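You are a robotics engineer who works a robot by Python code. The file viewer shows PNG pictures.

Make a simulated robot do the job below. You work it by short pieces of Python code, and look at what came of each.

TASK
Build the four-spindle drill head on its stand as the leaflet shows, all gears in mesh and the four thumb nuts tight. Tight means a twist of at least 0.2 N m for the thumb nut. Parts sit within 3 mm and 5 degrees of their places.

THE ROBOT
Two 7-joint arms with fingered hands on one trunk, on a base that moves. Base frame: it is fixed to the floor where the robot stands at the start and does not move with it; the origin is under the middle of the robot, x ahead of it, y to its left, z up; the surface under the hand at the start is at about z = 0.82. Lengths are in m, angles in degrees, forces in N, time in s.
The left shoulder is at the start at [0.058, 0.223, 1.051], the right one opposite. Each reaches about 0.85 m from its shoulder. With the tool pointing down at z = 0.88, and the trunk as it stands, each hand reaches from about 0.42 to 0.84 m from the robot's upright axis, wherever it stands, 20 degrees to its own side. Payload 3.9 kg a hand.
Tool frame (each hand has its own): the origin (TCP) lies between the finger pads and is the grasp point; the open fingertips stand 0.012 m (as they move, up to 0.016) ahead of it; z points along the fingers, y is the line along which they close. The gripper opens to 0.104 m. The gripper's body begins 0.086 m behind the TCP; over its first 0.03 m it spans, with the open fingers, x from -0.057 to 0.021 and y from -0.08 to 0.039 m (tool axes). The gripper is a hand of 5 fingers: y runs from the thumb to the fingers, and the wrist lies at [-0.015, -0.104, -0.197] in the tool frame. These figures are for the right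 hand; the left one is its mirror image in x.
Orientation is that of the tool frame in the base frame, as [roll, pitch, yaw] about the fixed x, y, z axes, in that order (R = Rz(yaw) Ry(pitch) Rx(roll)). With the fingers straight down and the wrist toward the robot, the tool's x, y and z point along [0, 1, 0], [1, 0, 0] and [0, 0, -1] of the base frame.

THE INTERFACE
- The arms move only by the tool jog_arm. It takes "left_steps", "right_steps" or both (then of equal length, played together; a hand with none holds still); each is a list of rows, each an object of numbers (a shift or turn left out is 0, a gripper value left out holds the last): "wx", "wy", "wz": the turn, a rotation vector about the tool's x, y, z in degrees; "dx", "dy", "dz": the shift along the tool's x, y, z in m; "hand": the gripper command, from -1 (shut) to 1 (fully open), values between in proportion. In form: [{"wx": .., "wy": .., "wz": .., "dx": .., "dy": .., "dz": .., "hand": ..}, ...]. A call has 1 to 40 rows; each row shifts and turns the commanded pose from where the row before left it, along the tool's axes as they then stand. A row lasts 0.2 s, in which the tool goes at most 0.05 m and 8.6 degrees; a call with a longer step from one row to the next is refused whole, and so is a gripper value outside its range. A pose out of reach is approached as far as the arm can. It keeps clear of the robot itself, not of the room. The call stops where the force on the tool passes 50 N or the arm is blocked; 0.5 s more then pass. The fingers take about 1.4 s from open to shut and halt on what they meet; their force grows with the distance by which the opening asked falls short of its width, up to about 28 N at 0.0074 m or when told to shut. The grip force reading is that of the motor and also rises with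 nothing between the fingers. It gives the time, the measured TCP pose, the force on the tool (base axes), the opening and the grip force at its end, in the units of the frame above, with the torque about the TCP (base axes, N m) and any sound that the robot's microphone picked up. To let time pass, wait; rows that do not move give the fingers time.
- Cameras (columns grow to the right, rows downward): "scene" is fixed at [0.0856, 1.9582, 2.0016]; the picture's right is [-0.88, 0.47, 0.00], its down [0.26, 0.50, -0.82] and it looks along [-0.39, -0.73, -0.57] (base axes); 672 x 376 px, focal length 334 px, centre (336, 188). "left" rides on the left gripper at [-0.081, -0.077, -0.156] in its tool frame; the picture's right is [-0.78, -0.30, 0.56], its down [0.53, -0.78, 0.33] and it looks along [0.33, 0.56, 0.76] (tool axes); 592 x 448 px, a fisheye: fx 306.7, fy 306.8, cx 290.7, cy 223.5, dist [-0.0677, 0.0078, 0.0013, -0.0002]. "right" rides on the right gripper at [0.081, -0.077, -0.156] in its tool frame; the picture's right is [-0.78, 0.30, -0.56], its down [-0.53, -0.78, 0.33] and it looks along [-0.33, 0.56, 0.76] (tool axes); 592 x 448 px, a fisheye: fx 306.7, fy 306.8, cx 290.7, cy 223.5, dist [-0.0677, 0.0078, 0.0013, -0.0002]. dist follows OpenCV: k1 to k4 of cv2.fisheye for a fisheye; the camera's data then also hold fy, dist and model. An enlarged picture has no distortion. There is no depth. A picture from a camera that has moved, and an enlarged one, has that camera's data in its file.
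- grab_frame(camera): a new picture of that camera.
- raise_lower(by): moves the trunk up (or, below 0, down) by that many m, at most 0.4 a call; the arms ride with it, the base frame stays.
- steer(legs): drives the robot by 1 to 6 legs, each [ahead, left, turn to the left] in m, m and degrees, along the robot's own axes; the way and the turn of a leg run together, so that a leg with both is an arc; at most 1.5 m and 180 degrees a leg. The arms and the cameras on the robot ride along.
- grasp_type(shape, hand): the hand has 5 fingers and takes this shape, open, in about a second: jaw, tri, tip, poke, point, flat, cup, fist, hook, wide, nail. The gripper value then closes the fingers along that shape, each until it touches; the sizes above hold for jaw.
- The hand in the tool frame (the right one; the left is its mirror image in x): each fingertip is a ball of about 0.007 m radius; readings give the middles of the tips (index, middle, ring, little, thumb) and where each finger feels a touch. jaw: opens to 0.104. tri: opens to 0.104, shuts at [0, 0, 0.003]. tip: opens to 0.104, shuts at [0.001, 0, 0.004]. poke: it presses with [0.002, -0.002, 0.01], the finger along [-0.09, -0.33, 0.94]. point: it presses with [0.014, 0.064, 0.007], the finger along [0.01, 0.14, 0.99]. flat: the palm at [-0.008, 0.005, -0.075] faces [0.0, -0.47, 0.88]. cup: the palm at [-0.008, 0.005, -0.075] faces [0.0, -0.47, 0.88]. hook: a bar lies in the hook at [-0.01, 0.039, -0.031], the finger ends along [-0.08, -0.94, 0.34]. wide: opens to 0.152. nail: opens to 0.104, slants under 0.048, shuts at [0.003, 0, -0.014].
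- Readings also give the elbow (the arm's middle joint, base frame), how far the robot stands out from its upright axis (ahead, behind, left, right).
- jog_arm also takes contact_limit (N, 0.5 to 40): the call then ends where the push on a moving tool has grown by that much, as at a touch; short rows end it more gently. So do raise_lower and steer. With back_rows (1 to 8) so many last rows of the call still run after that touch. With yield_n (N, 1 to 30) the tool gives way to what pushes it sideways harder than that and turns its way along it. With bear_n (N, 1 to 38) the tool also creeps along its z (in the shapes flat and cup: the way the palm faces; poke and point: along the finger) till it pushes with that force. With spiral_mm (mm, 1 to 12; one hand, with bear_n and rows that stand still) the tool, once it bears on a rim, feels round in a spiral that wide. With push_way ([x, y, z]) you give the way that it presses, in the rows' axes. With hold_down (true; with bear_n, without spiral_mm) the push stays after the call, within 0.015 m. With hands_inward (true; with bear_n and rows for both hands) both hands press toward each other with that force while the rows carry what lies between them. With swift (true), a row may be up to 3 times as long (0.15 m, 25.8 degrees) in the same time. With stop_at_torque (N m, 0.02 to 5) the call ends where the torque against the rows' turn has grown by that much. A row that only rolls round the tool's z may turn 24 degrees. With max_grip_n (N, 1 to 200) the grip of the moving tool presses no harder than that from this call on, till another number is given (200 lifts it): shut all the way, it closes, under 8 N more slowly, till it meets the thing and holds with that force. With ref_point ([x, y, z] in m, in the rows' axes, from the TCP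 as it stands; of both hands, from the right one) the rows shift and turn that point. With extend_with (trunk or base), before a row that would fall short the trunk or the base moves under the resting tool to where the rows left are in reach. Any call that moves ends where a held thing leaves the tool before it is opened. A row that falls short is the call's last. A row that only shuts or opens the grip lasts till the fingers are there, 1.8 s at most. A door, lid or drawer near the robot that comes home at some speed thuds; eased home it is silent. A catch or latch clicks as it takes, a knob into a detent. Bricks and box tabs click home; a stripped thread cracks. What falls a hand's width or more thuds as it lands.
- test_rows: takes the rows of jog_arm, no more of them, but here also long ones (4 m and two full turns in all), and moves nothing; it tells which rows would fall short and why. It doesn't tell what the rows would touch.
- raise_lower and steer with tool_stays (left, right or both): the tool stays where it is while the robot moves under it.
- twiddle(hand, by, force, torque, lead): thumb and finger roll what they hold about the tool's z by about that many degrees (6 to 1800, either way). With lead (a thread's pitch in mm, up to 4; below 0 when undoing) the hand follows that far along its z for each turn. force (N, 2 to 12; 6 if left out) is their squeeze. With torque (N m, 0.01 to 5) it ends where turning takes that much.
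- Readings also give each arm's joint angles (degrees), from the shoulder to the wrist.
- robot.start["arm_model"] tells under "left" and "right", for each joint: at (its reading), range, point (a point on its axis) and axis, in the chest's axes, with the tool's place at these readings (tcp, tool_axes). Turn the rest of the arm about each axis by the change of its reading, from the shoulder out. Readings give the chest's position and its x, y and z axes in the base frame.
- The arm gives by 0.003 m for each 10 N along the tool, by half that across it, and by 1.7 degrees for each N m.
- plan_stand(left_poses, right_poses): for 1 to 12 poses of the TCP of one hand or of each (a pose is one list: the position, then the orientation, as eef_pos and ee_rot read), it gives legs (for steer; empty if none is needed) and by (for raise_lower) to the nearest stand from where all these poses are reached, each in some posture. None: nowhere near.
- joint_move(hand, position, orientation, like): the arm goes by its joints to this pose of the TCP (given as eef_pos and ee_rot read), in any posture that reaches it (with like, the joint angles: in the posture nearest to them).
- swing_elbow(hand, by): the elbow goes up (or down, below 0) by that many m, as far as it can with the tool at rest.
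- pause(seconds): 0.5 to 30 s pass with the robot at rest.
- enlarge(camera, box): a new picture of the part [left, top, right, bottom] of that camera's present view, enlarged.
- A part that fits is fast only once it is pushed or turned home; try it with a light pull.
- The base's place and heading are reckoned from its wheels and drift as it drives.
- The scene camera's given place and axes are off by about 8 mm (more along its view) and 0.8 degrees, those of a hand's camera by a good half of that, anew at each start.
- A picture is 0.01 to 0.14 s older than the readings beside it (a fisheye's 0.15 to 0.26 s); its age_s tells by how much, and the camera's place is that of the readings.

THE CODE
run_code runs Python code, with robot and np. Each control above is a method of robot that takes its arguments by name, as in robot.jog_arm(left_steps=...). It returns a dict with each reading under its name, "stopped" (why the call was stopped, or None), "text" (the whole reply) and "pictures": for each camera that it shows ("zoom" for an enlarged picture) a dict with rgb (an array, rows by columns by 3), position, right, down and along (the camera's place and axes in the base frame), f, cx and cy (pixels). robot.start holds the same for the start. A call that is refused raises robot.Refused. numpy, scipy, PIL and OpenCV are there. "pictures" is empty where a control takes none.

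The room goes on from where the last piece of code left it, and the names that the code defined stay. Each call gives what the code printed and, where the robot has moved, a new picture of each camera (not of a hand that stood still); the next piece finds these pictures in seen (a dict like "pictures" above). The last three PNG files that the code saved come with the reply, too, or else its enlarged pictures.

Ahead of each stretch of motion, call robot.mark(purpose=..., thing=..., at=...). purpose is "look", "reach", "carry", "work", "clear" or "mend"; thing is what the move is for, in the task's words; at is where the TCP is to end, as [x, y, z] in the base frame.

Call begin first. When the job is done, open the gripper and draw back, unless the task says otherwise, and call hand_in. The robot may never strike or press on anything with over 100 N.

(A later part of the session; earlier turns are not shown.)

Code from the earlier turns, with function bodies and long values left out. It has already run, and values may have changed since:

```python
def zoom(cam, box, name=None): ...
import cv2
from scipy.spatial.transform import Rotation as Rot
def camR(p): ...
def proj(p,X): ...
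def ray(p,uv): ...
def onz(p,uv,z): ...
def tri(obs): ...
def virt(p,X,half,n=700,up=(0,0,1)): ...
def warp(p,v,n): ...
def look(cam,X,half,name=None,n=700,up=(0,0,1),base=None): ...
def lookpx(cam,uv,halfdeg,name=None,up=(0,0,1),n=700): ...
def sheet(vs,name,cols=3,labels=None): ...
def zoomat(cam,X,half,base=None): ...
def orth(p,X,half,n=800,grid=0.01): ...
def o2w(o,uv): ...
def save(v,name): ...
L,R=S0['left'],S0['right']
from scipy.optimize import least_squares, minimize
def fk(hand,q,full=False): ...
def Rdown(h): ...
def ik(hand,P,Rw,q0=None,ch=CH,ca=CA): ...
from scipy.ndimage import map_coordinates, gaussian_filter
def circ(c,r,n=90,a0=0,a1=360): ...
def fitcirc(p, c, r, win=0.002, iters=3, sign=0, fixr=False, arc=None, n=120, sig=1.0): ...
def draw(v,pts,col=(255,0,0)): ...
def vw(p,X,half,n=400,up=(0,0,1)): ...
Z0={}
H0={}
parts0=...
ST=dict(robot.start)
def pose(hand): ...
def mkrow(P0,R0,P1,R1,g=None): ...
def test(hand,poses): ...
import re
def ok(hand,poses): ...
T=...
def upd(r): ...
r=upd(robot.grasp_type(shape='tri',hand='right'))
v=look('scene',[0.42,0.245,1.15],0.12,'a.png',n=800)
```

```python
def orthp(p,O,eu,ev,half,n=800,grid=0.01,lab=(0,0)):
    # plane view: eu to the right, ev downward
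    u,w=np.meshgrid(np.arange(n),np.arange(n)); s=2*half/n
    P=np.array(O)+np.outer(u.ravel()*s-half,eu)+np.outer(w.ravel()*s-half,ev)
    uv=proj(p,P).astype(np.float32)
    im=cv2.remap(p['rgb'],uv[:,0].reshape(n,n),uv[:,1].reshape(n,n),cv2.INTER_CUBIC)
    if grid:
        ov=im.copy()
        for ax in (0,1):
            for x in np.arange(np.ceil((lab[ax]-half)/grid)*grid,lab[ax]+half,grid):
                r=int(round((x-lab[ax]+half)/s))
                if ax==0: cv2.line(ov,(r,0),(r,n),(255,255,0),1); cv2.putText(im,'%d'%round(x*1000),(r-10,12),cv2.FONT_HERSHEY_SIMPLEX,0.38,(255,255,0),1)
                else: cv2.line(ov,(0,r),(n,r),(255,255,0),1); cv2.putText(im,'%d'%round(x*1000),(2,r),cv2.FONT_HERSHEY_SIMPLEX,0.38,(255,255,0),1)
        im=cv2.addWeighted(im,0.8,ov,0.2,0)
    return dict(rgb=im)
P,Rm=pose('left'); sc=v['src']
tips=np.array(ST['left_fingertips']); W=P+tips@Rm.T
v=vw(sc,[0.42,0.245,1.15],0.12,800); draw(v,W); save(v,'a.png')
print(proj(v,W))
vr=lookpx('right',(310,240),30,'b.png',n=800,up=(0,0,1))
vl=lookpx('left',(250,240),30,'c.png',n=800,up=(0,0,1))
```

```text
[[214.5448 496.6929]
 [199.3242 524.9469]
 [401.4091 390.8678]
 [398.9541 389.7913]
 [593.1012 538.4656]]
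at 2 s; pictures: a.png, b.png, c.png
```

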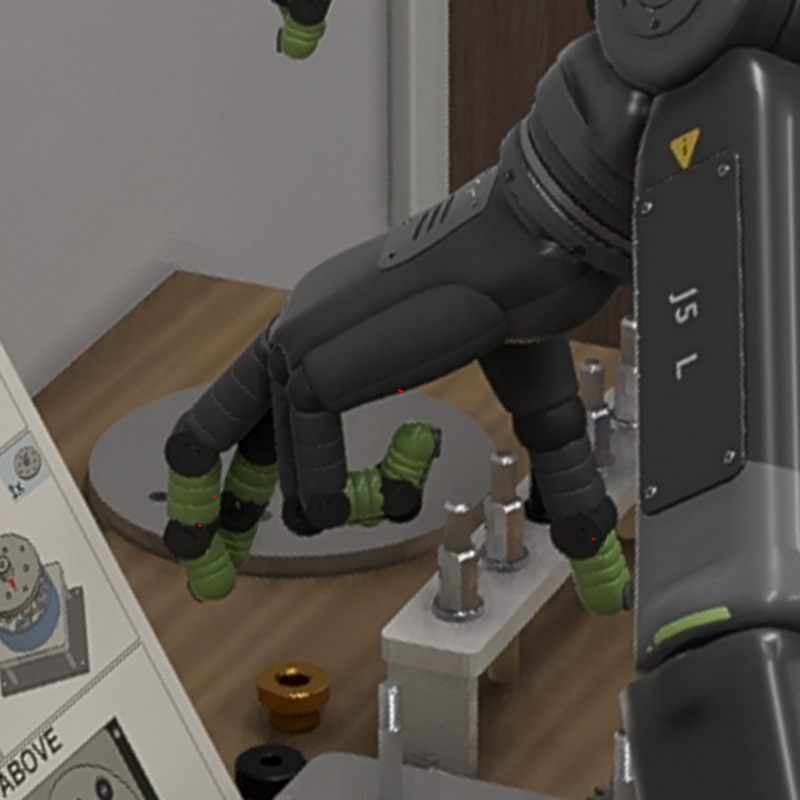

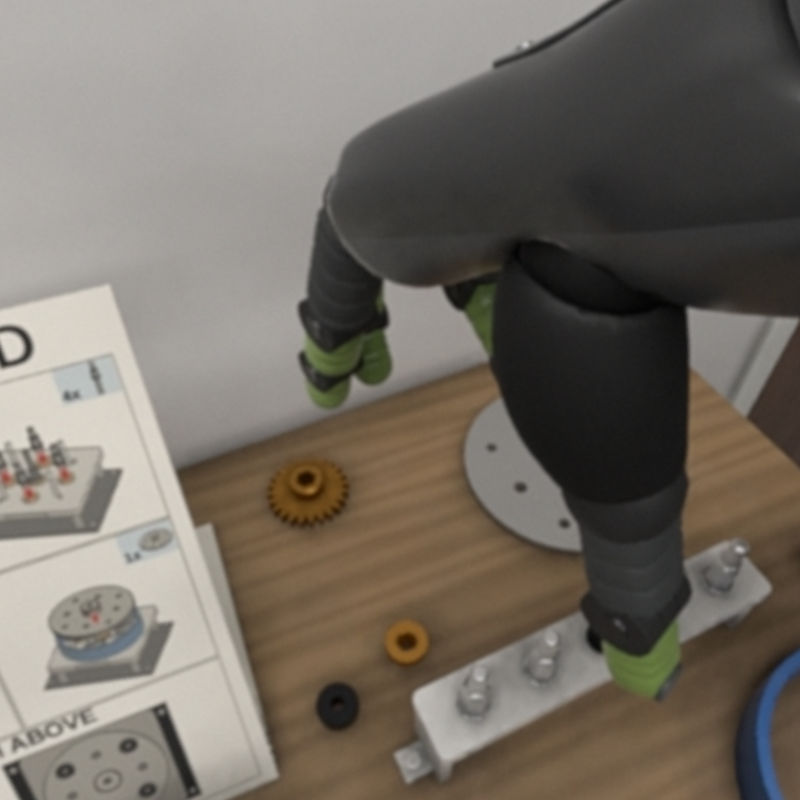

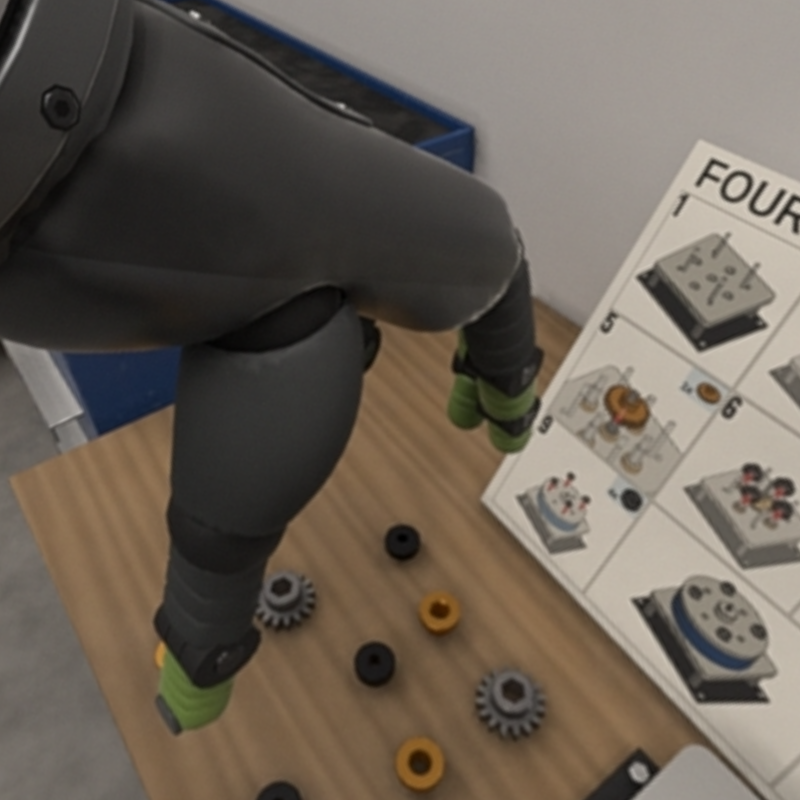

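```python
from scipy.spatial.transform import Slerp
def G(w): return float(np.clip(2*w/0.104-1,-1,1))
GRIP={'left':1.0,'right':1.0}
def heading(Rm): return np.degrees(np.arctan2(Rm[1,1],Rm[0,1]))
def densepath(P0,R0,g0,wps,blend=0.03):
    # wps: list of (P,R,g); corners are rounded
    Ps=[np.array(P0,float)]+[np.array(w[0],float) for w in wps]; Rs=[R0]; gs=[g0]
    for w in wps:
        Rs.append(Rs[-1] if len(w)<2 or w[1] is None else w[1]); gs.append(gs[-1] if len(w)<3 or w[2] is None else w[2])
    n=len(wps); sl=Slerp(np.arange(n+1),Rot.from_matrix(np.array(Rs)))
    t=np.linspace(0,n,n*200+1); Ps=np.array(Ps)
    X=np.stack([np.interp(t,np.arange(n+1),Ps[:,k]) for k in range(3)],1)
    Ls=np.linalg.norm(np.diff(Ps,axis=0),axis=1)+1e-9
    for i in range(1,n):
        b=min(blend,Ls[i-1]*0.5,Ls[i]*0.5); ta,tb=i-b/Ls[i-1],i+b/Ls[i]
        A=Ps[i]+(Ps[i-1]-Ps[i])*b/Ls[i-1]; B=Ps[i]+(Ps[i+1]-Ps[i])*b/Ls[i]
        m=(t>=ta)&(t<=tb); s=np.interp(t[m],[ta,i,tb],[0,0.5,1])[:,None]
        X[m]=(1-s)**2*A+2*s*(1-s)*Ps[i]+s**2*B
    return t,X,sl,np.interp(t,np.arange(n+1),gs)
def plan(hand,wps,v=0.04,w=7.0,N=None,blend=0.03,start=None):
    P0,R0=start or pose(hand)
    t,X,sl,g=densepath(P0,R0,GRIP[hand],wps,blend); Rr=sl(t)
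    c=np.maximum.reduce([np.linalg.norm(np.diff(X,axis=0),axis=1)/v,np.degrees((Rr[:-1].inv()*Rr[1:]).magnitude())/w,np.abs(np.diff(g))/0.28])+1e-9
    s=np.r_[0,np.cumsum(c)]; need=int(np.ceil(s[-1]+(2 if s[-1]>1.5 else 1 if s[-1]>0.3 else 0)))
    if N is None: N=need
    sp=np.minimum(1,np.minimum(np.arange(N)+0.7,N-np.arange(N)-0.3)/2.4); u=np.cumsum(sp)/sp.sum()*s[-1]
    tt=np.clip(np.interp(u,s,t),0,t[-1]); tt[-1]=t[-1]
    out=[(np.array([np.interp(a,t,X[:,k]) for k in range(3)]),sl(a).as_matrix(),float(np.interp(a,t,g))) for a in tt]
    return out,need
def torows(hand,path,start=None):
    P,Rm=start or pose(hand); rows=[]; g0=GRIP[hand]
    for P1,R1,g in path:
        rows.append(mkrow(P,Rm,P1,R1,g if abs(g-g0)>1e-6 else None)); P,Rm,g0=P1,R1,g
    return rows
def brief(r,hands=('left','right')):
    print('t',r['clock'],'stopped:',r['stopped'])
    for h in hands:
        P,Rm=pose(h); e=Rot.from_matrix(Rdown(heading(Rm)).T@Rm).as_rotvec(degrees=True)
        print(' ',h,P,'hd %.1f tilt %.1f %.1f'%(heading(Rm),e[0],e[1]),'F',r[h+'_force'],'M',r[h+'_moment'],'open',r[h+'_opening'],'grip',r[h+'_gripper_force'])
    std=('clock','eef_pos','ee_rot','_force','_moment','_opening','_shape','_fingertips','joint angles','_elbow','trunk travel','robot x','stands out','chest ')
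    for l in r['text'].split('\n'):
        k=l.split(':')[0]
        if not any(k.endswith(s) or k.startswith(s) for s in std): print('   >',l)
def jog(quiet=False,**kw):
    r=upd(robot.jog_arm(**kw)); hs=[h for h in ('left','right') if h+'_steps' in kw]
    for h in hs:
        for row in kw[h+'_steps']:
            if 'hand' in row: GRIP[h]=row['hand']
    if not quiet: brief(r,hs)
    return r
def move(left=None,right=None,v=0.04,w=7.0,blend=0.03,dry=False,**kw):
    W={h:p for h,p in (('left',left),('right',right)) if p}
    N=max(plan(h,W[h],v,w,None,blend)[1] for h in W)
    paths={h:plan(h,W[h],v,w,N,blend)[0] for h in W}
    rows={h+'_steps':torows(h,paths[h]) for h in W}
    t=robot.test_rows(**{k:r[:40] for k,r in rows.items()})
    if dry: return paths,t['text']
    if 'fall short' in t['text']: raise Exception(t['text'])
    for i in range(0,N,40):
        r=jog(**{k:x[i:i+40] for k,x in rows.items()},**kw)
        if r['stopped']: break
    return r
# rack and spindles
vs=[]
for cam,uv in [('left',(574,113)),('right',(214,320))]:
    vs.append(lookpx(cam,uv,5,n=700))
sheet(vs,'a.png',2); RV=vs
```

```text
at 2 s; pictures: a.png
```

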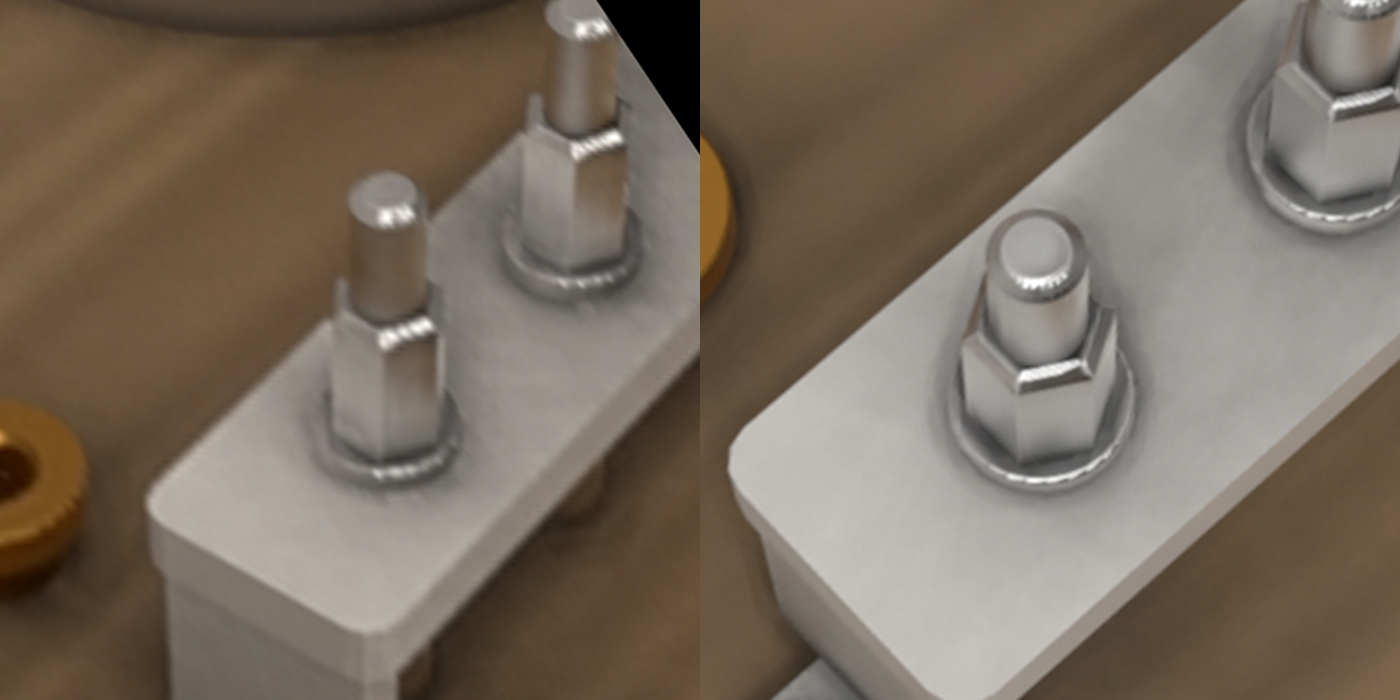

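```python
a,b=RV
for nm,u1,u2 in [('sp1 top',(385,192),(335,247)),('sp1 collar',(387,436),(345,403)),('rack far-left corner',(148,500),(28,462)),('rack near-left',(375,635),(290,700)),('sp2 collar',(571,248),(633,146))]:
    print(nm,tri([(a,u1),(b,u2)]))
print(onz(R,[(300,386),(297,386)],0.87))
for k,z in [('bushA',0.83),('bushB',0.83),('bushD',0.83),('bushE',0.83)]:
    for cam in ['left','right']:
        if (cam,k) in Z0:
            c,r,e,f=fitcirc(Z0[cam,k],[*parts0[k][:2],z],0.0135,win=0.005,iters=4); print(k,cam,c,r,e,f)
```

```text
sp1 top (array([ 0.4829, -0.1729,  0.9154]), [np.float64(0.0015241217702615135), np.float64(0.001524121770261357)])
sp1 collar (array([ 0.4822, -0.1732,  0.87  ]), [np.float64(0.0017233956252498798), np.float64(0.0017233956252498519)])
rack far-left corner (array([ 0.5058, -0.1478,  0.8725]), [np.float64(0.0015938067319511936), np.float64(0.0015938067319514236)])
rack near-left (array([ 0.4697, -0.1428,  0.8673]), [np.float64(0.0028262900930740614), np.float64(0.002826290093074041)])
sp2 collar (array([ 0.4725, -0.2158,  0.871 ]), [np.float64(0.0014734939990656887), np.float64(0.0014734939990655668)])
[[ 0.4411 -0.3523  0.87  ]
 [ 0.4395 -0.3466  0.87  ]]
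bushA left [0.5422 0.2997 0.83  ] 0.013692942514098975 0.10049230933159299 0.9
bushA right [0.543  0.3034 0.83  ] 0.010586754290463577 0.15736565044878906 0.4666666666666667
bushB left [0.4577 0.2484 0.83  ] 0.013684802921836946 0.07161793565159863 0.9916666666666667
bushD left [ 0.5487 -0.1773  0.83  ] 0.013965619271031815 0.1519384003217252 0.75
bushD right [ 0.5456 -0.1762  0.83  ] 0.013889190081475131 0.10578226303064618 0.9916666666666667
bushE right [ 0.4073 -0.4617  0.83  ] 0.014266439212812062 0.09683599118058063 0.85
at 2 s; pictures: none, as the robot has not moved
```

```python
POSE0={h:(np.array(robot.start[h+'_eef_pos']),Rot.from_euler('xyz',robot.start[h+'_ee_rot'],degrees=True).as_matrix()) for h in ('left','right')}
for hd in [34,37,40]: print(hd,ok('right',[((0.547,-0.177,0.95),Rdown(hd)),((0.547,-0.177,0.83),Rdown(hd))]))
for hand,P,hd in [('left',(0.428,0.017,0.89),32),('left',(0.45,0.115,0.89),37),('left',(0.39,0.077,0.89),-58),('right',(0.39,0.077,0.89),32),('right',(0.488,0.055,0.89),27),('right',(0.428,0.017,0.89),-60)]:
    P=np.array(P); print(hand,P,hd,ok(hand,[(P+[0,0,0.1],Rdown(hd)),(P,Rdown(hd))]))
robot.mark(purpose='reach',thing='bushings',at=[0.458,0.249,0.90])
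r=move(left=[((0.458,0.249,0.90),Rdown(-13),G(0.042))], right=[((0.547,-0.177,0.945),Rdown(34),G(0.040))])
print(r['left_fingertips'],r['right_fingertips'],r['left_joint angles'],r['right_joint angles'],r['chest position'])
```

```text
34 ok
37 ok
40 ok
left [0.428 0.017 0.89 ] 32 ok
left [0.45  0.115 0.89 ] 37 ok
left [0.39  0.077 0.89 ] -58 ok
right [0.39  0.077 0.89 ] 32 ok
right [0.488 0.055 0.89 ] 27 ok
right [0.428 0.017 0.89 ] -60 ok
t 4.7 stopped: None
  left [0.456  0.2493 0.9016] hd -12.7 tilt -0.3 0.1 F [0.4, -0.1, -1.0] M [-0.04, -0.01, -0.02] open 0.0415 grip 0.1
  right [ 0.5471 -0.1761  0.9455] hd 33.9 tilt 0.0 0.2 F [0.6, -0.2, 0.8] M [0.02, 0.01, 0.0] open 0.0384 grip 0.0
   > left joints allow a turn about the tool's z of: [210.0, -140.0]
   > right joints allow a turn about the tool's z of: [190.0, 0.0]
[[-0.008, 0.0278, 0.0038], [0.0085, 0.0277, 0.0036], [0.0251, -0.0067, -0.0544], [0.0361, -0.0081, -0.0624], [0.0, -0.0286, 0.0028]] [[0.0094, 0.0272, 0.0042], [-0.0087, 0.0271, 0.0041], [-0.0252, -0.0066, -0.0548], [-0.0363, -0.0083, -0.0609], [-0.0001, -0.0283, 0.0034]] [86.0, 70.4, -65.0, 128.9, 68.0, -75.8, 45.5] [96.7, 50.7, -70.1, 103.6, -99.3, 72.7, -160.7] [0.0189, 0.0009, 1.0595]
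at 5 s; pictures: scene, right, left
```

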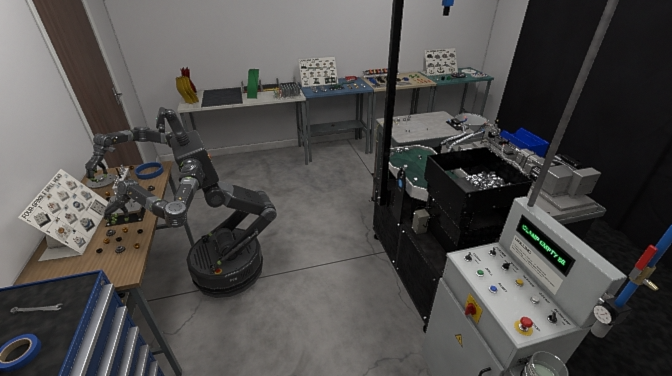

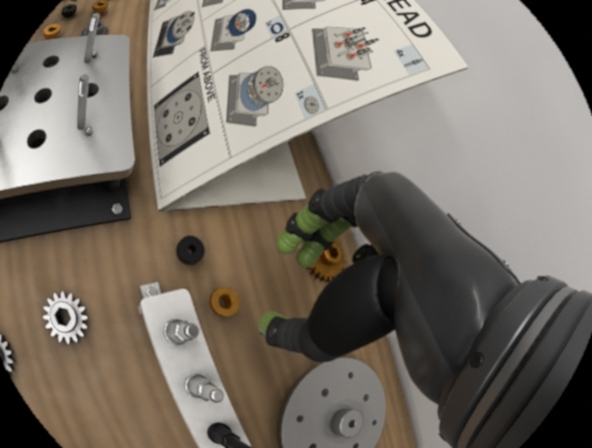

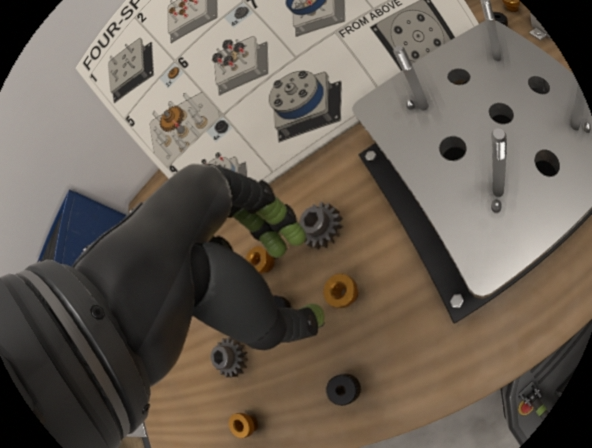

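```python
CAL={'left':np.zeros(6),'right':np.zeros(6),'scene':np.zeros(6)}
def cor(p,cam,x=None):
    x=CAL[cam] if x is None else x
    raw=p.get('raw',p); Rc=camR(raw); q=dict(raw); q['raw']=raw
    q['position']=np.array(raw['position'])+Rc.T@x[:3]
    Rn=Rot.from_rotvec(x[3:]).as_matrix()@Rc; q['right'],q['down'],q['along']=Rn
    return q
def frame(cam): return cor(robot.grab_frame(camera=cam)['pictures'][cam],cam)
def zm(cam,X,half=0.025,base=None):
    base=base or frame(cam); X=np.array(X,float)
    c=proj(base,X)[0]; d=np.linalg.norm(X-base['position']); hp=max(half/d*base['f'],6)
    H,W=base['rgb'].shape[:2]
    box=[int(max(0,c[0]-hp)),int(max(0,c[1]-hp)),int(min(W,c[0]+hp+1)),int(min(H,c[1]+hp+1))]
    return cor(robot.enlarge(camera=cam,box=box)['pictures']['zoom'],cam)
def visible(base,X,m=6):
    c=proj(base,X)[0]; H,W=base['rgb'].shape[:2]
    return m<c[0]<W-m and m<c[1]<H-m and np.hypot(c[0]-base['cx'],c[1]-base['cy'])<325
OBS=[]  # cam, view id, name, raw pose, direction in camera frame, radius/distance
def addobs(cam,vid,name,p,c,r=None):
    raw=p.get('raw',p); d=camR(p)@(np.array(c)-p['position']); D=np.linalg.norm(d)
    OBS.append(dict(cam=cam,vid=vid,name=name,pos=np.array(raw['position']),R=camR(raw),d=d/D,a=None if r is None else r/D))
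LM={k:np.r_[(H0['left',k][:2]+H0['right',k][:2])/2-[0.001,0],0.878] for k in 'CFNLR'}
LM.update(bushA=np.array([0.5425,0.300,0.83]),bushB=np.array([0.4577,0.2484,0.83]),bushC=np.array([0.41,0.42,0.83]),bushD=np.array([0.547,-0.177,0.83]),bushE=np.array([0.4073,-0.4617,0.83]))
for k in ['nutA','nutB','nutC','nutD']: LM[k]=np.array([*parts0[k][:2],0.826])
for k in ['gearA','gearB','gearC','gearD','big']: LM[k]=np.array([*parts0[k][:2],0.833])
def rad(k): return 0.01015 if k in 'CFNLR' else 0.0137 if k[:4]=='bush' else 0.0128 if k[:3]=='nut' else 0.012
def findc(p,c,r,span=0.008,sign=0):
    # coarse search of a horizontal circle by edge strength
    img=gaussian_filter(p['rgb'].astype(float),(1.5,1.5,0)); t=np.radians(np.arange(0,360,7.5)); cs=np.stack([np.cos(t),np.sin(t),0*t],1)
    g=np.arange(-span,span+1e-9,0.0004); O=np.stack(np.meshgrid(g,g,[0]),-1).reshape(-1,3)+c
    def S(rr):
        uv=proj(p,(O[:,None]+cs[None]*rr).reshape(-1,3)); return np.stack([map_coordinates(img[:,:,k],[uv[:,1],uv[:,0]],order=1,mode='nearest') for k in range(3)],-1).reshape(len(O),len(t),3)
    D=S(r+0.0005)-S(r-0.0005); e=np.linalg.norm(D,axis=2) if sign==0 else np.maximum(sign*D.sum(2),0)
    return O[np.sqrt(e).mean(1).argmax()]
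def meas(p,k,c=None,r=None,span=0.007,sign=None):
    c=LM[k] if c is None else np.array(c,float); r=r or rad(k); sign=(1 if k in 'CFNLR' else 0) if sign is None else sign
    c=findc(p,c,r,span,sign); return fitcirc(p,c,r,win=0.0008,sign=sign)
Z1={}; tiles=[]; lb=[]; cand=[]
for cam in ['left','right']:
    b=frame(cam)
    for k in LM:
        if visible(b,LM[k],10): Z1[cam,k]=zm(cam,LM[k],0.026,b)
for vid,Z in [(0,Z0),(1,Z1)]:
    for (cam,k),p in Z.items():
        if cam=='scene' or k not in LM or k[:4]=='gear' or k=='big': continue
        c,r,e,f=meas(p,k); cand.append((cam,vid,k,p,c,r,e,f))
        v=vw(p,c,0.02,200); draw(v,circ(c,r,30)); tiles.append(v); lb.append('%d %s%d %s %.2f'%(len(cand)-1,cam[0],vid,k,f))
        print(len(cand)-1,cam,vid,k,c,round(r*1000,2),round(e,3),round(f,2))
sheet(tiles,'a.png',7,lb)
```

```text
0 left 0 C [0.4404 0.0657 0.878 ] 10.17 0.027 1.0
1 left 0 F [0.4889 0.0545 0.878 ] 10.17 0.034 1.0
2 left 0 N [0.3915 0.0768 0.878 ] 10.18 0.035 1.0
3 left 0 L [0.4514 0.1145 0.878 ] 10.16 0.029 1.0
4 left 0 R [0.4291 0.0168 0.878 ] 10.18 0.034 1.0
5 right 0 C [0.4374 0.0668 0.878 ] 10.19 0.043 1.0
6 right 0 F [0.4864 0.0553 0.878 ] 10.21 0.034 1.0
7 right 0 N [0.3883 0.0782 0.878 ] 10.18 0.055 1.0
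8 right 0 L [0.4486 0.1158 0.878 ] 10.18 0.043 1.0
9 right 0 R [0.4261 0.0177 0.878 ] 10.21 0.036 1.0
10 left 0 nutA [0.5727 0.3588 0.826 ] 12.87 0.137 0.63
11 right 0 nutA [0.5692 0.3609 0.826 ] 13.5 0.16 0.62
12 left 0 bushA [0.5422 0.2997 0.83  ] 13.69 0.096 0.89
13 right 0 bushA [0.5393 0.3027 0.83  ] 14.11 0.131 0.87
14 left 0 nutB [0.4882 0.3115 0.826 ] 13.03 0.132 0.72
15 left 0 bushB [0.4577 0.2484 0.83  ] 13.69 0.073 0.99
16 left 0 nutC [0.3884 0.2964 0.826 ] 13.14 0.127 0.72
17 left 0 bushC [0.4072 0.4127 0.83  ] 13.46 0.128 0.64
18 left 0 nutD [ 0.5457 -0.1196  0.826 ] 12.88 0.141 0.57
19 right 0 nutD [ 0.5427 -0.1179  0.826 ] 13.21 0.138 0.65
20 left 0 bushD [ 0.5487 -0.1774  0.83  ] 13.96 0.153 0.75
21 right 0 bushD [ 0.5456 -0.1762  0.83  ] 13.89 0.106 0.99
22 right 0 bushE [ 0.4073 -0.4623  0.83  ] 13.85 0.109 0.85
23 left 1 C [0.4403 0.0644 0.878 ] 10.2 0.049 1.0
24 left 1 F [0.4891 0.0534 0.878 ] 10.18 0.053 1.0
25 left 1 N [0.3915 0.0754 0.878 ] 10.21 0.052 1.0
26 left 1 L [0.4514 0.1135 0.878 ] 10.2 0.035 1.0
27 left 1 R [0.4293 0.0153 0.878 ] 10.16 0.125 0.94
28 left 1 bushA [0.5432 0.2996 0.83  ] 14.06 0.095 0.69
29 left 1 bushB [0.4582 0.2481 0.83  ] 13.84 0.053 0.69
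30 left 1 bushC [0.4073 0.4141 0.83  ] 13.85 0.076 0.95
31 left 1 nutA [0.5696 0.3548 0.826 ] 12.74 0.176 0.57
32 left 1 nutB [0.4883 0.3096 0.826 ] 12.74 0.147 0.57
33 left 1 nutC [0.3882 0.2966 0.826 ] 13.18 0.104 0.79
34 left 1 nutD [ 0.547  -0.1235  0.826 ] 12.87 0.146 0.72
35 right 1 C [0.4401 0.0686 0.878 ] 10.26 0.087 1.0
36 right 1 F [0.4899 0.057  0.878 ] 10.19 0.094 0.74
37 right 1 L [0.4514 0.1179 0.878 ] 10.14 0.132 0.84
38 right 1 R [0.4288 0.0192 0.878 ] 10.3 0.059 1.0
39 right 1 bushB [0.4568 0.2564 0.83  ] 14.14 0.17 0.79
40 right 1 bushD [ 0.5508 -0.1766  0.83  ] 14.06 0.052 0.78
41 right 1 nutD [ 0.5474 -0.1169  0.826 ] 13.36 0.126 0.72
at 5 s; pictures: a.png
```

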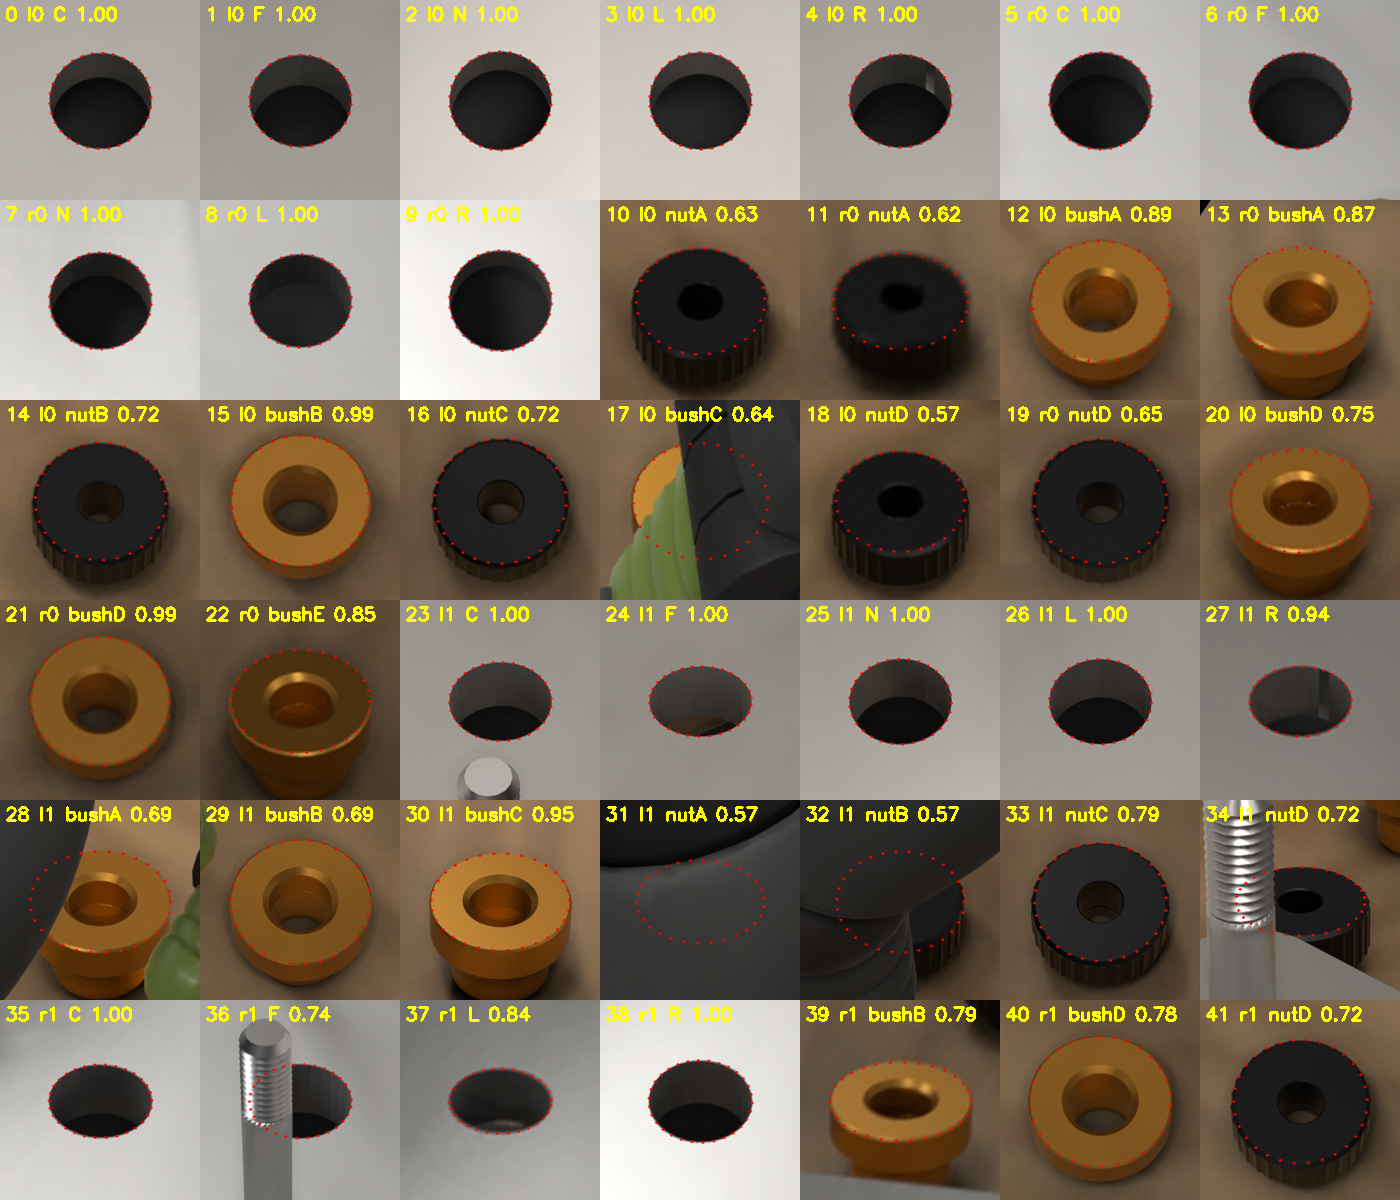

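```python
for i,(cam,vid,k,p,c,r,e,f) in enumerate(cand):
    if i in (17,31,32,34,11): continue
    addobs(cam,vid,k,p,c,r)
STAND=np.array([0.439,0.066,0.878,-13.0,0.05])
def standpts(s):
    a=np.radians(s[3]); u=np.array([np.cos(a),np.sin(a),0]); v=np.array([-np.sin(a),np.cos(a),0]); c=s[:3]
    return dict(C=c,F=c+s[4]*u,N=c-s[4]*u,L=c+s[4]*v,R=c-s[4]*v)
EXTRA=[] # (cam, direction in camera frame, point in nominal camera frame, sigma m)
def BA(verbose=True,sv=0.0003,sw=0.0008):
    global STAND
    names=sorted({o['name'] for o in OBS if o['name'] not in 'CFNLR' or len(o['name'])>1})
    views=sorted({(o['cam'],o['vid']) for o in OBS}); vi={v:i for i,v in enumerate(views)}
    x0=np.r_[CAL['left'],CAL['right'],STAND,0.01015,np.concatenate([LM[n] for n in names]),np.zeros(6*len(views))]
    ci=np.array([o['cam']=='right' for o in OBS]).astype(int); vv=np.array([vi[o['cam'],o['vid']] for o in OBS])
    pos=np.array([o['pos'] for o in OBS]); Rc=np.array([o['R'] for o in OBS]); d=np.array([o['d'] for o in OBS])
    hole=np.array([len(o['name'])==1 for o in OBS]); aa=np.array([o['a'] or 0 for o in OBS]); sg=np.where(hole,0.00008,0.0003)
    def un(x):
        lm=standpts(x[12:17]); n0=18
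        for j,n in enumerate(names): lm[n]=x[n0+3*j:n0+3*j+3]
        return x[:12].reshape(2,6),lm,x[n0+3*len(names):].reshape(-1,6)
    def f(x,det=False):
        cal,lm,vo=un(x); X=np.array([lm[o['name']] for o in OBS]); c=cal[ci]+vo[vv]
        q=np.einsum('nij,nj->ni',Rc,X-pos)-c[:,:3]; q=Rot.from_rotvec(c[:,3:]).apply(q); D=np.linalg.norm(q,axis=1)
        e=q-d*D[:,None]
        if det: return e,aa*D
        res=[(e/sg[:,None]).ravel(),((aa*D-x[17])/0.00004)[hole&(aa>0)],(cal[:,:3]/0.003).ravel(),(cal[:,3:]/0.006).ravel(),(vo[:,:3]/sv).ravel(),(vo[:,3:]/sw).ravel(),[(x[16]-0.05)/0.00002]]
        for pre in ('bush','nut','gear','sp'):
            zs=np.array([lm[n][2] for n in names if n.startswith(pre)])
            if len(zs)>1: res.append((zs-zs.mean())/0.0001)
        res.append([(lm[n][2]-LM[n][2])/0.05 for n in names])
        for cam,dd,pt,s_ in EXTRA:
            c=cal[int(cam=='right')]; q=Rot.from_rotvec(c[3:]).apply(pt-c[:3]); res.append((q-dd*np.linalg.norm(q))/s_)
        return np.concatenate(res)
    s=least_squares(f,x0,x_scale=0.001,loss='soft_l1',f_scale=2.0)
    cal,lm,vo=un(s.x); CAL['left'],CAL['right']=cal; STAND=s.x[12:17]; LM.update(lm)
    cov=np.linalg.inv(s.jac.T@s.jac); sd=np.sqrt(np.diag(cov))
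    if verbose:
        for i,h in enumerate(['left','right']): print(h,'mm',cal[i,:3]*1000,'+-',sd[6*i:6*i+3]*1000,'deg',np.degrees(cal[i,3:]),'+-',np.degrees(sd[6*i+3:6*i+6]))
        print('stand',STAND,sd[12:17]*1000,'hole r',s.x[17],'cost',s.cost)
        e,rr=f(s.x,True); en=np.linalg.norm(e,axis=1)*1000; print('res holes',en[hole].mean(),en[hole].max(),'others',en[~hole].mean(),en[~hole].max())
        print('view offs max',np.abs(vo[:,:3]).max()*1000,np.degrees(np.abs(vo[:,3:]).max()))
        for n in names: print(' ',n,lm[n],np.round([rr[i]*1000 for i,o in enumerate(OBS) if o['name']==n],2))
    return s
s=BA()
vs=[]
for h in ['left','right']:
    P,Rm=pose(h); tips=P+np.array(ST[h+'_fingertips'])@Rm.T; z=zm(h,P,0.05); v=vw(z,P,0.045,700)
    for t in tips[[0,1,4]]:
        a=(t-z['position']); a/=np.linalg.norm(a); e1=np.cross(a,[0,0,1]); e1/=np.linalg.norm(e1); e2=np.cross(a,e1); an=np.radians(np.arange(0,360,10))
        draw(v,t+0.007*(np.outer(np.cos(an),e1)+np.outer(np.sin(an),e2)))
    vs.append(v)
sheet(vs,'a.png',2)
v=look('scene',pose('left')[0]+[0,0,0.04],0.1,'b.png',n=800)
```

```text
left mm [-2.5122  2.2097 -0.5632] +- [1.7247 1.2922 1.8759] deg [-0.178   0.1812  0.1649] +- [0.1508 0.1093 0.177 ]
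right mm [-2.0958 -1.8303  1.1606] +- [1.5676 1.276  1.8715] deg [-0.3319 -0.102  -0.0404] +- [0.1483 0.128  0.1811]
stand [  0.4407   0.0684   0.8805 -12.7946   0.05  ] [  1.0143   1.0551   2.2332 231.3099   0.0202] hole r 0.010122461251623633 cost 27.58754009935843
res holes 0.06311614894696946 0.22906043795327086 others 0.09103913942321032 0.35300203636827376
view offs max 0.3859666359938738 0.0502197679339548
  bushA [0.5407 0.3011 0.836 ] [13.56 13.93 13.81]
  bushB [0.4569 0.2502 0.836 ] [13.55 13.56 13.79]
  bushC [0.4068 0.4126 0.836 ] [13.56]
  bushD [ 0.5484 -0.1719  0.836 ] [13.85 13.7  13.66]
  bushE [ 0.4125 -0.4532  0.836 ] [13.63]
  nutA [0.5706 0.3595 0.8327] [12.73]
  nutB [0.4869 0.3124 0.8327] [12.88]
  nutC [0.3882 0.2972 0.8327] [12.97 12.86]
  nutD [ 0.545  -0.114   0.8327] [12.75 13.01 12.96]
at 5 s; pictures: a.png, b.png
```

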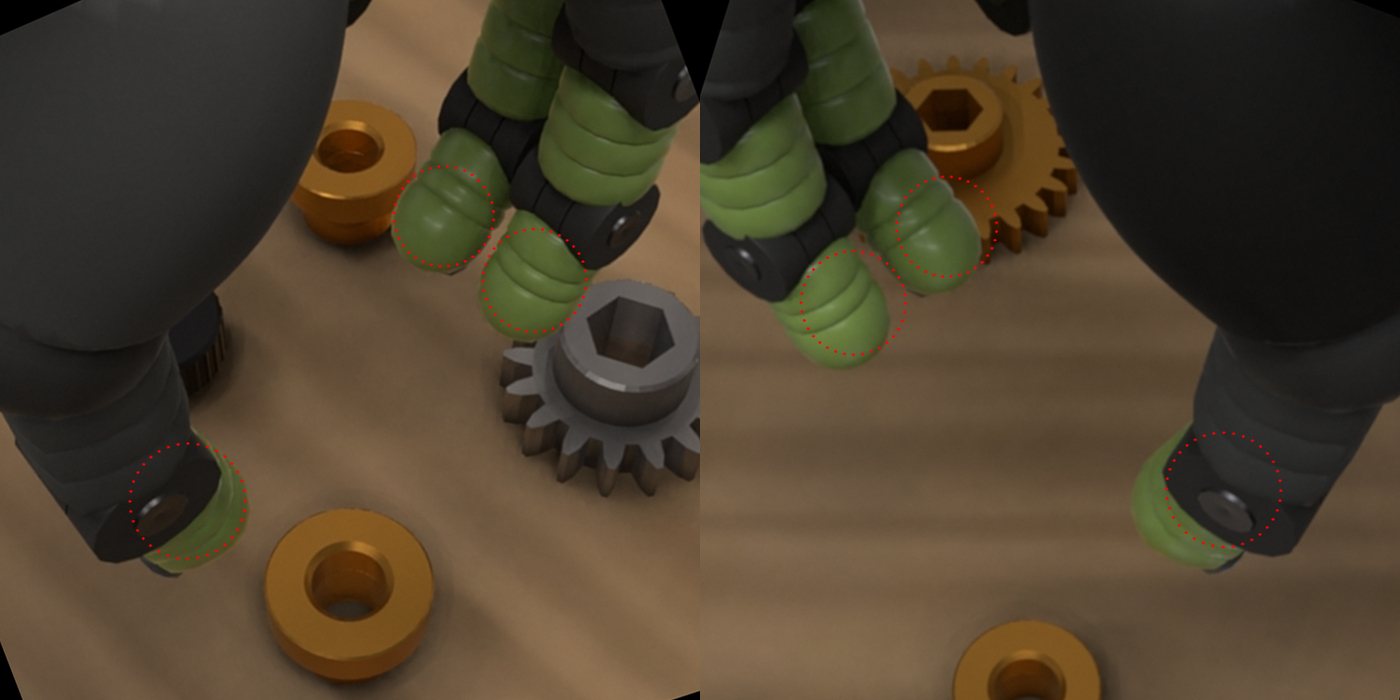

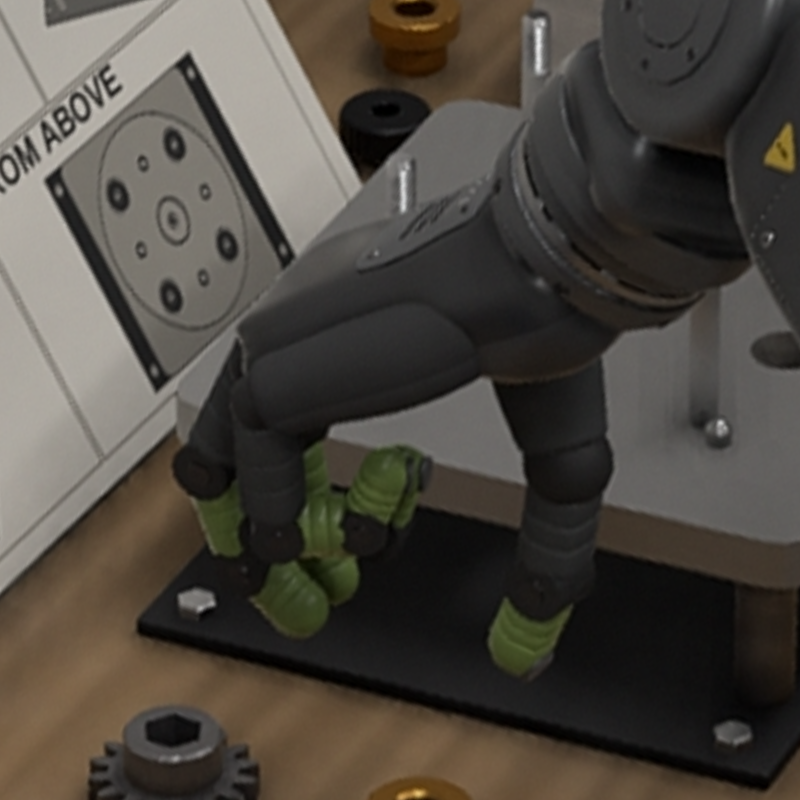

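```python
tp={'left':{0:(532,290),1:(443,223),4:(190,511)},'right':{0:(139,317),1:(231,245),4:(490,511)}}
for h,v in zip(['left','right'],vs):
    P,Rm=pose(h); b=frame(h); raw=b['raw']
    for i,uv in tp[h].items():
        d=camR(b)@ray(v,uv)[0]; X=P+Rm@np.array(ST[h+'_fingertips'][i])
        EXTRA.append((h,d,camR(raw)@(X-raw['position']),0.0006))
s=BA()
for h in ['left','right']:
    P,Rm=pose(h); b=frame(h); print(h,Rm.T@(b['position']-P), Rm.T@(b['raw']['position']-P))
```

```text
left mm [-3.6211  1.0887 -4.6546] +- [0.4876 0.483  0.9669] deg [-0.199   0.1466  0.1219] +- [0.1012 0.0903 0.0922]
right mm [ 0.4038 -1.1868 -3.0382] +- [0.5451 0.4672 0.9894] deg [-0.2969 -0.1779 -0.0787] +- [0.1044 0.1048 0.0906]
stand [  0.4393   0.0671   0.8845 -12.8534   0.05  ] [  0.5591   0.4022   0.8146 117.4465   0.0194] hole r 0.010126846806456173 cost 37.0475493492674
res holes 0.06438972143570645 0.2619454277198906 others 0.10080085010810468 0.380582681203528
view offs max 0.9877784086866103 0.0710642785470683
  bushA [0.5397 0.2998 0.8399] [13.57 13.93 13.81]
  bushB [0.4558 0.249  0.8399] [13.55 13.57 13.81]
  bushC [0.4058 0.4114 0.8399] [13.57]
  bushD [ 0.5469 -0.1735  0.8399] [13.86 13.72 13.68]
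  bushE [ 0.4105 -0.4552  0.8399] [13.65]
  nutA [0.5695 0.3581 0.8366] [12.74]
  nutB [0.4858 0.3111 0.8366] [12.89]
  nutC [0.3871 0.296  0.8366] [12.98 12.87]
  nutD [ 0.5435 -0.1156  0.8366] [12.76 13.02 12.98]
left [-0.0793 -0.0816 -0.1596] [-0.0811 -0.0793 -0.1544]
right [ 0.0834 -0.0761 -0.1583] [ 0.0821 -0.0754 -0.1554]
at 5 s; pictures: none, as the robot has not moved
```

```python
g=robot.grab_frame(camera='left'); print(g.keys())
TL=np.array([0.4558,0.249,0.8405])-Rdown(-13)@[0,0.0005,0]; TR=np.array([0.5469,-0.1735,0.8405])-Rdown(38)@[0,0.0005,0]
robot.mark(purpose='reach',thing='bushings',at=TL.tolist())
r=move(left=[(TL+[0,0,0.025],Rdown(-13)),(TL,)],right=[(TR+[0,0,0.04],Rdown(38)),(TR,)],v=0.02)
print(TL,TR)
vs=[]
for h in ['left','right']:
    P,Rm=pose(h); z=zm(h,P,0.05); v=vw(z,P,0.04,700); vs.append(v)
    k='bushB' if h=='left' else 'bushD'
    c,rr,e,f=meas(z,k,span=0.003); print(h,c,rr,e,f,Rm.T@(c-P)); draw(v,circ(c,rr,40))
sheet(vs,'a.png',2)
```

```text
dict_keys(['stopped', 'text', 'taken', 'pictures'])
t 6.7 stopped: None
  left [0.4561 0.2473 0.8398] hd -12.9 tilt 0.4 0.2 F [0.5, 0.3, 0.0] M [0.02, -0.04, -0.01] open 0.0417 grip 0.1
  right [ 0.5449 -0.1747  0.8412] hd 38.2 tilt 0.2 -0.1 F [0.4, -0.6, 0.1] M [0.02, 0.0, 0.0] open 0.039 grip 0.1
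   > left joints allow a turn about the tool's z of: [210.0, -120.0]
   > right joints allow a turn about the tool's z of: [350.0, 0.0]
[0.4553 0.2491 0.8405] [ 0.5465 -0.1738  0.8405]
left [0.4588 0.2455 0.8399] 0.014171801099166386 0.17183342619527617 0.525 [-0.0011  0.003  -0.0001]
right [ 0.5487 -0.174   0.8399] 0.013783247876124442 0.10553175087239636 0.825 [-0.0018  0.0034  0.0013]
at 7 s; pictures: scene, right, left, a.png
```

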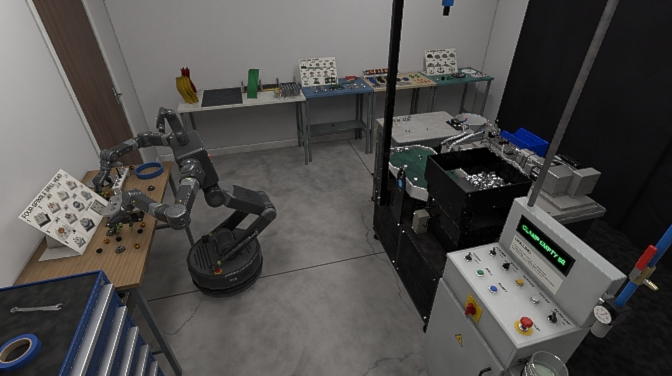

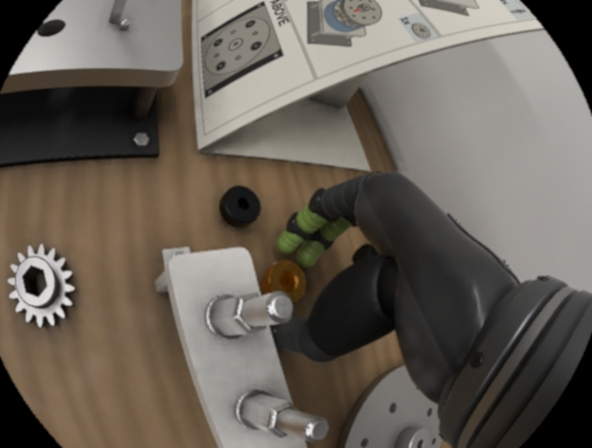

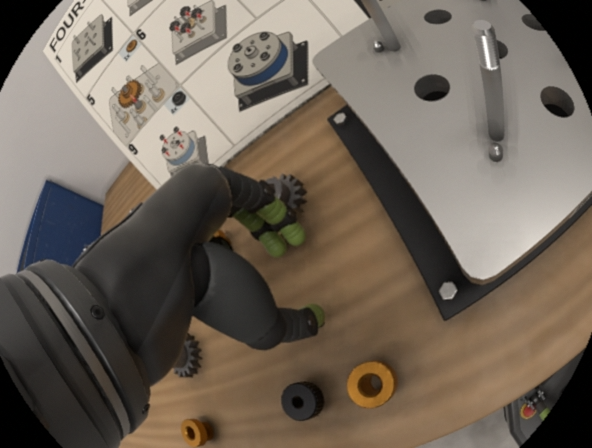

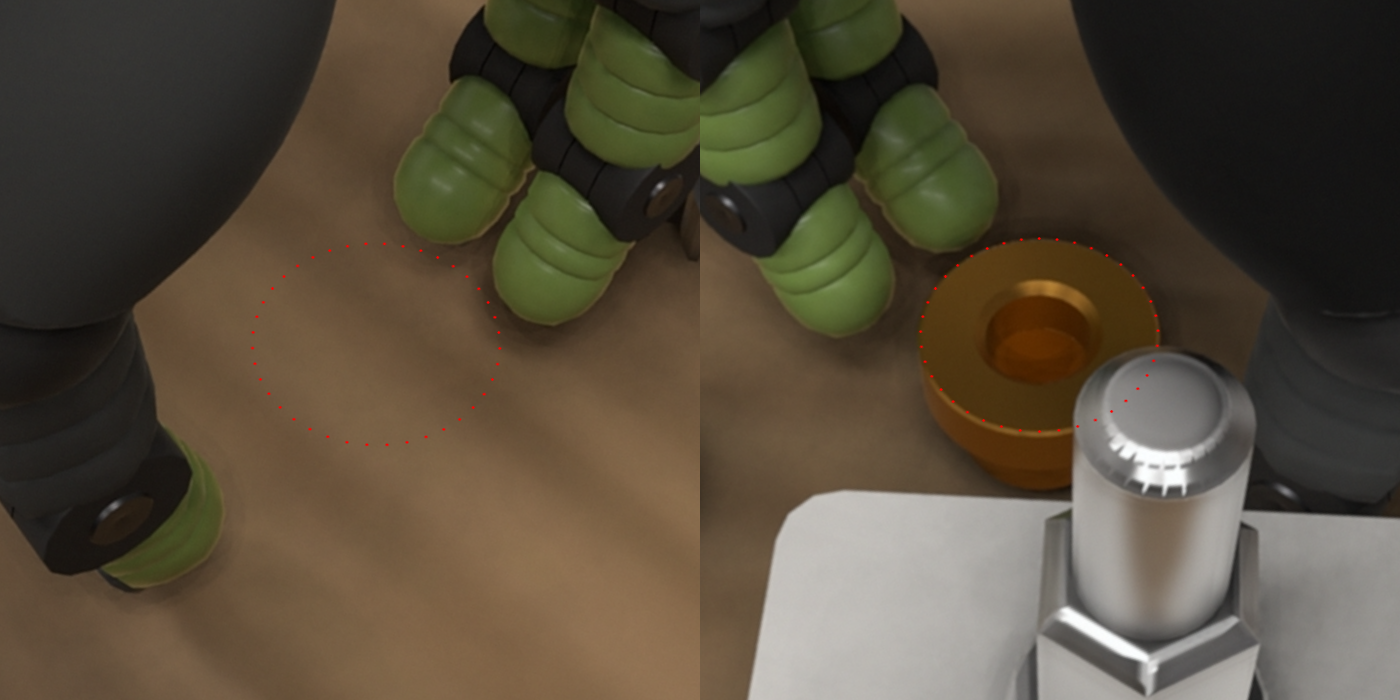

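```python
b=frame('left'); print(b['age_s'], b['position'])
X=onz(b,(371,383),0.8399)[0]; print(X, onz(b,(302,400),0.8366), onz(b,(194,430),0.8399))
z=zm('left',X,0.03); c,rr,e,f=meas(z,'bushB',X,span=0.004); print(c,rr,e,f)
v=vw(z,c,0.03,600); draw(v,circ(c,rr,40)); save(v,'a.png')
v=lookpx('scene',(115,240),6,'b.png',n=900)
print(r['text'])
```

```text
0.186 [0.3594 0.1879 1.001 ]
[0.3718 0.2474 0.8399] [[0.3869 0.2929 0.8366]] [[0.4069 0.4049 0.8399]]
[0.371  0.2487 0.8399] 0.013629110368862642 0.0323325671499801 1.0
clock: 6.7
left_eef_pos: [0.4561, 0.2473, 0.8398]
left_ee_rot: [-179.6, -0.2, 77.1]
left_force: [0.5, 0.3, 0.0]
left_moment: [0.02, -0.04, -0.01]
left_opening: 0.0417
left_gripper_force: 0.1
left_shape: tri
left_fingertips: [[-0.008, 0.0278, 0.0038], [0.0085, 0.0277, 0.0036], [0.0251, -0.0067, -0.0544], [0.0361, -0.0081, -0.0624], [0.0, -0.0286, 0.0028]]
left_joint angles: [77.9, 70.9, -68.8, 129.4, 58.6, -69.2, 47.8]
left_elbow: [0.1748, 0.5258, 1.0126]
right_eef_pos: [0.5449, -0.1747, 0.8412]
right_ee_rot: [-179.8, 0.1, 128.2]
right_force: [0.4, -0.6, 0.1]
right_moment: [0.02, 0.0, 0.0]
right_opening: 0.039
right_gripper_force: 0.1
right_shape: tri
right_fingertips: [[0.0094, 0.0272, 0.0042], [-0.0087, 0.0271, 0.0041], [-0.0252, -0.0066, -0.0548], [-0.0363, -0.0083, -0.0609], [-0.0001, -0.0283, 0.0034]]
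right_joint angles: [85.1, 52.4, -73.7, 104.9, -105.8, 61.1, -165.7]
right_elbow: [0.2674, -0.4684, 1.0073]
left joints allow a turn about the tool's z of: [210.0, -120.0]
right joints allow a turn about the tool's z of: [350.0, 0.0]
trunk travel left (down, up): [-0.175, 0.216]
robot x, y, heading: [0.0029, 0.0006, -0.1]
stands out: [0.606, 0.423, 0.597, 0.544]
chest position: [0.0189, 0.0009, 1.0595]
chest axes: [[0.9864, 0.0, -0.1641], [0.0, 1.0, -0.0003], [0.1641, 0.0003, 0.9864]]
at 7 s; pictures: a.png, b.png
```

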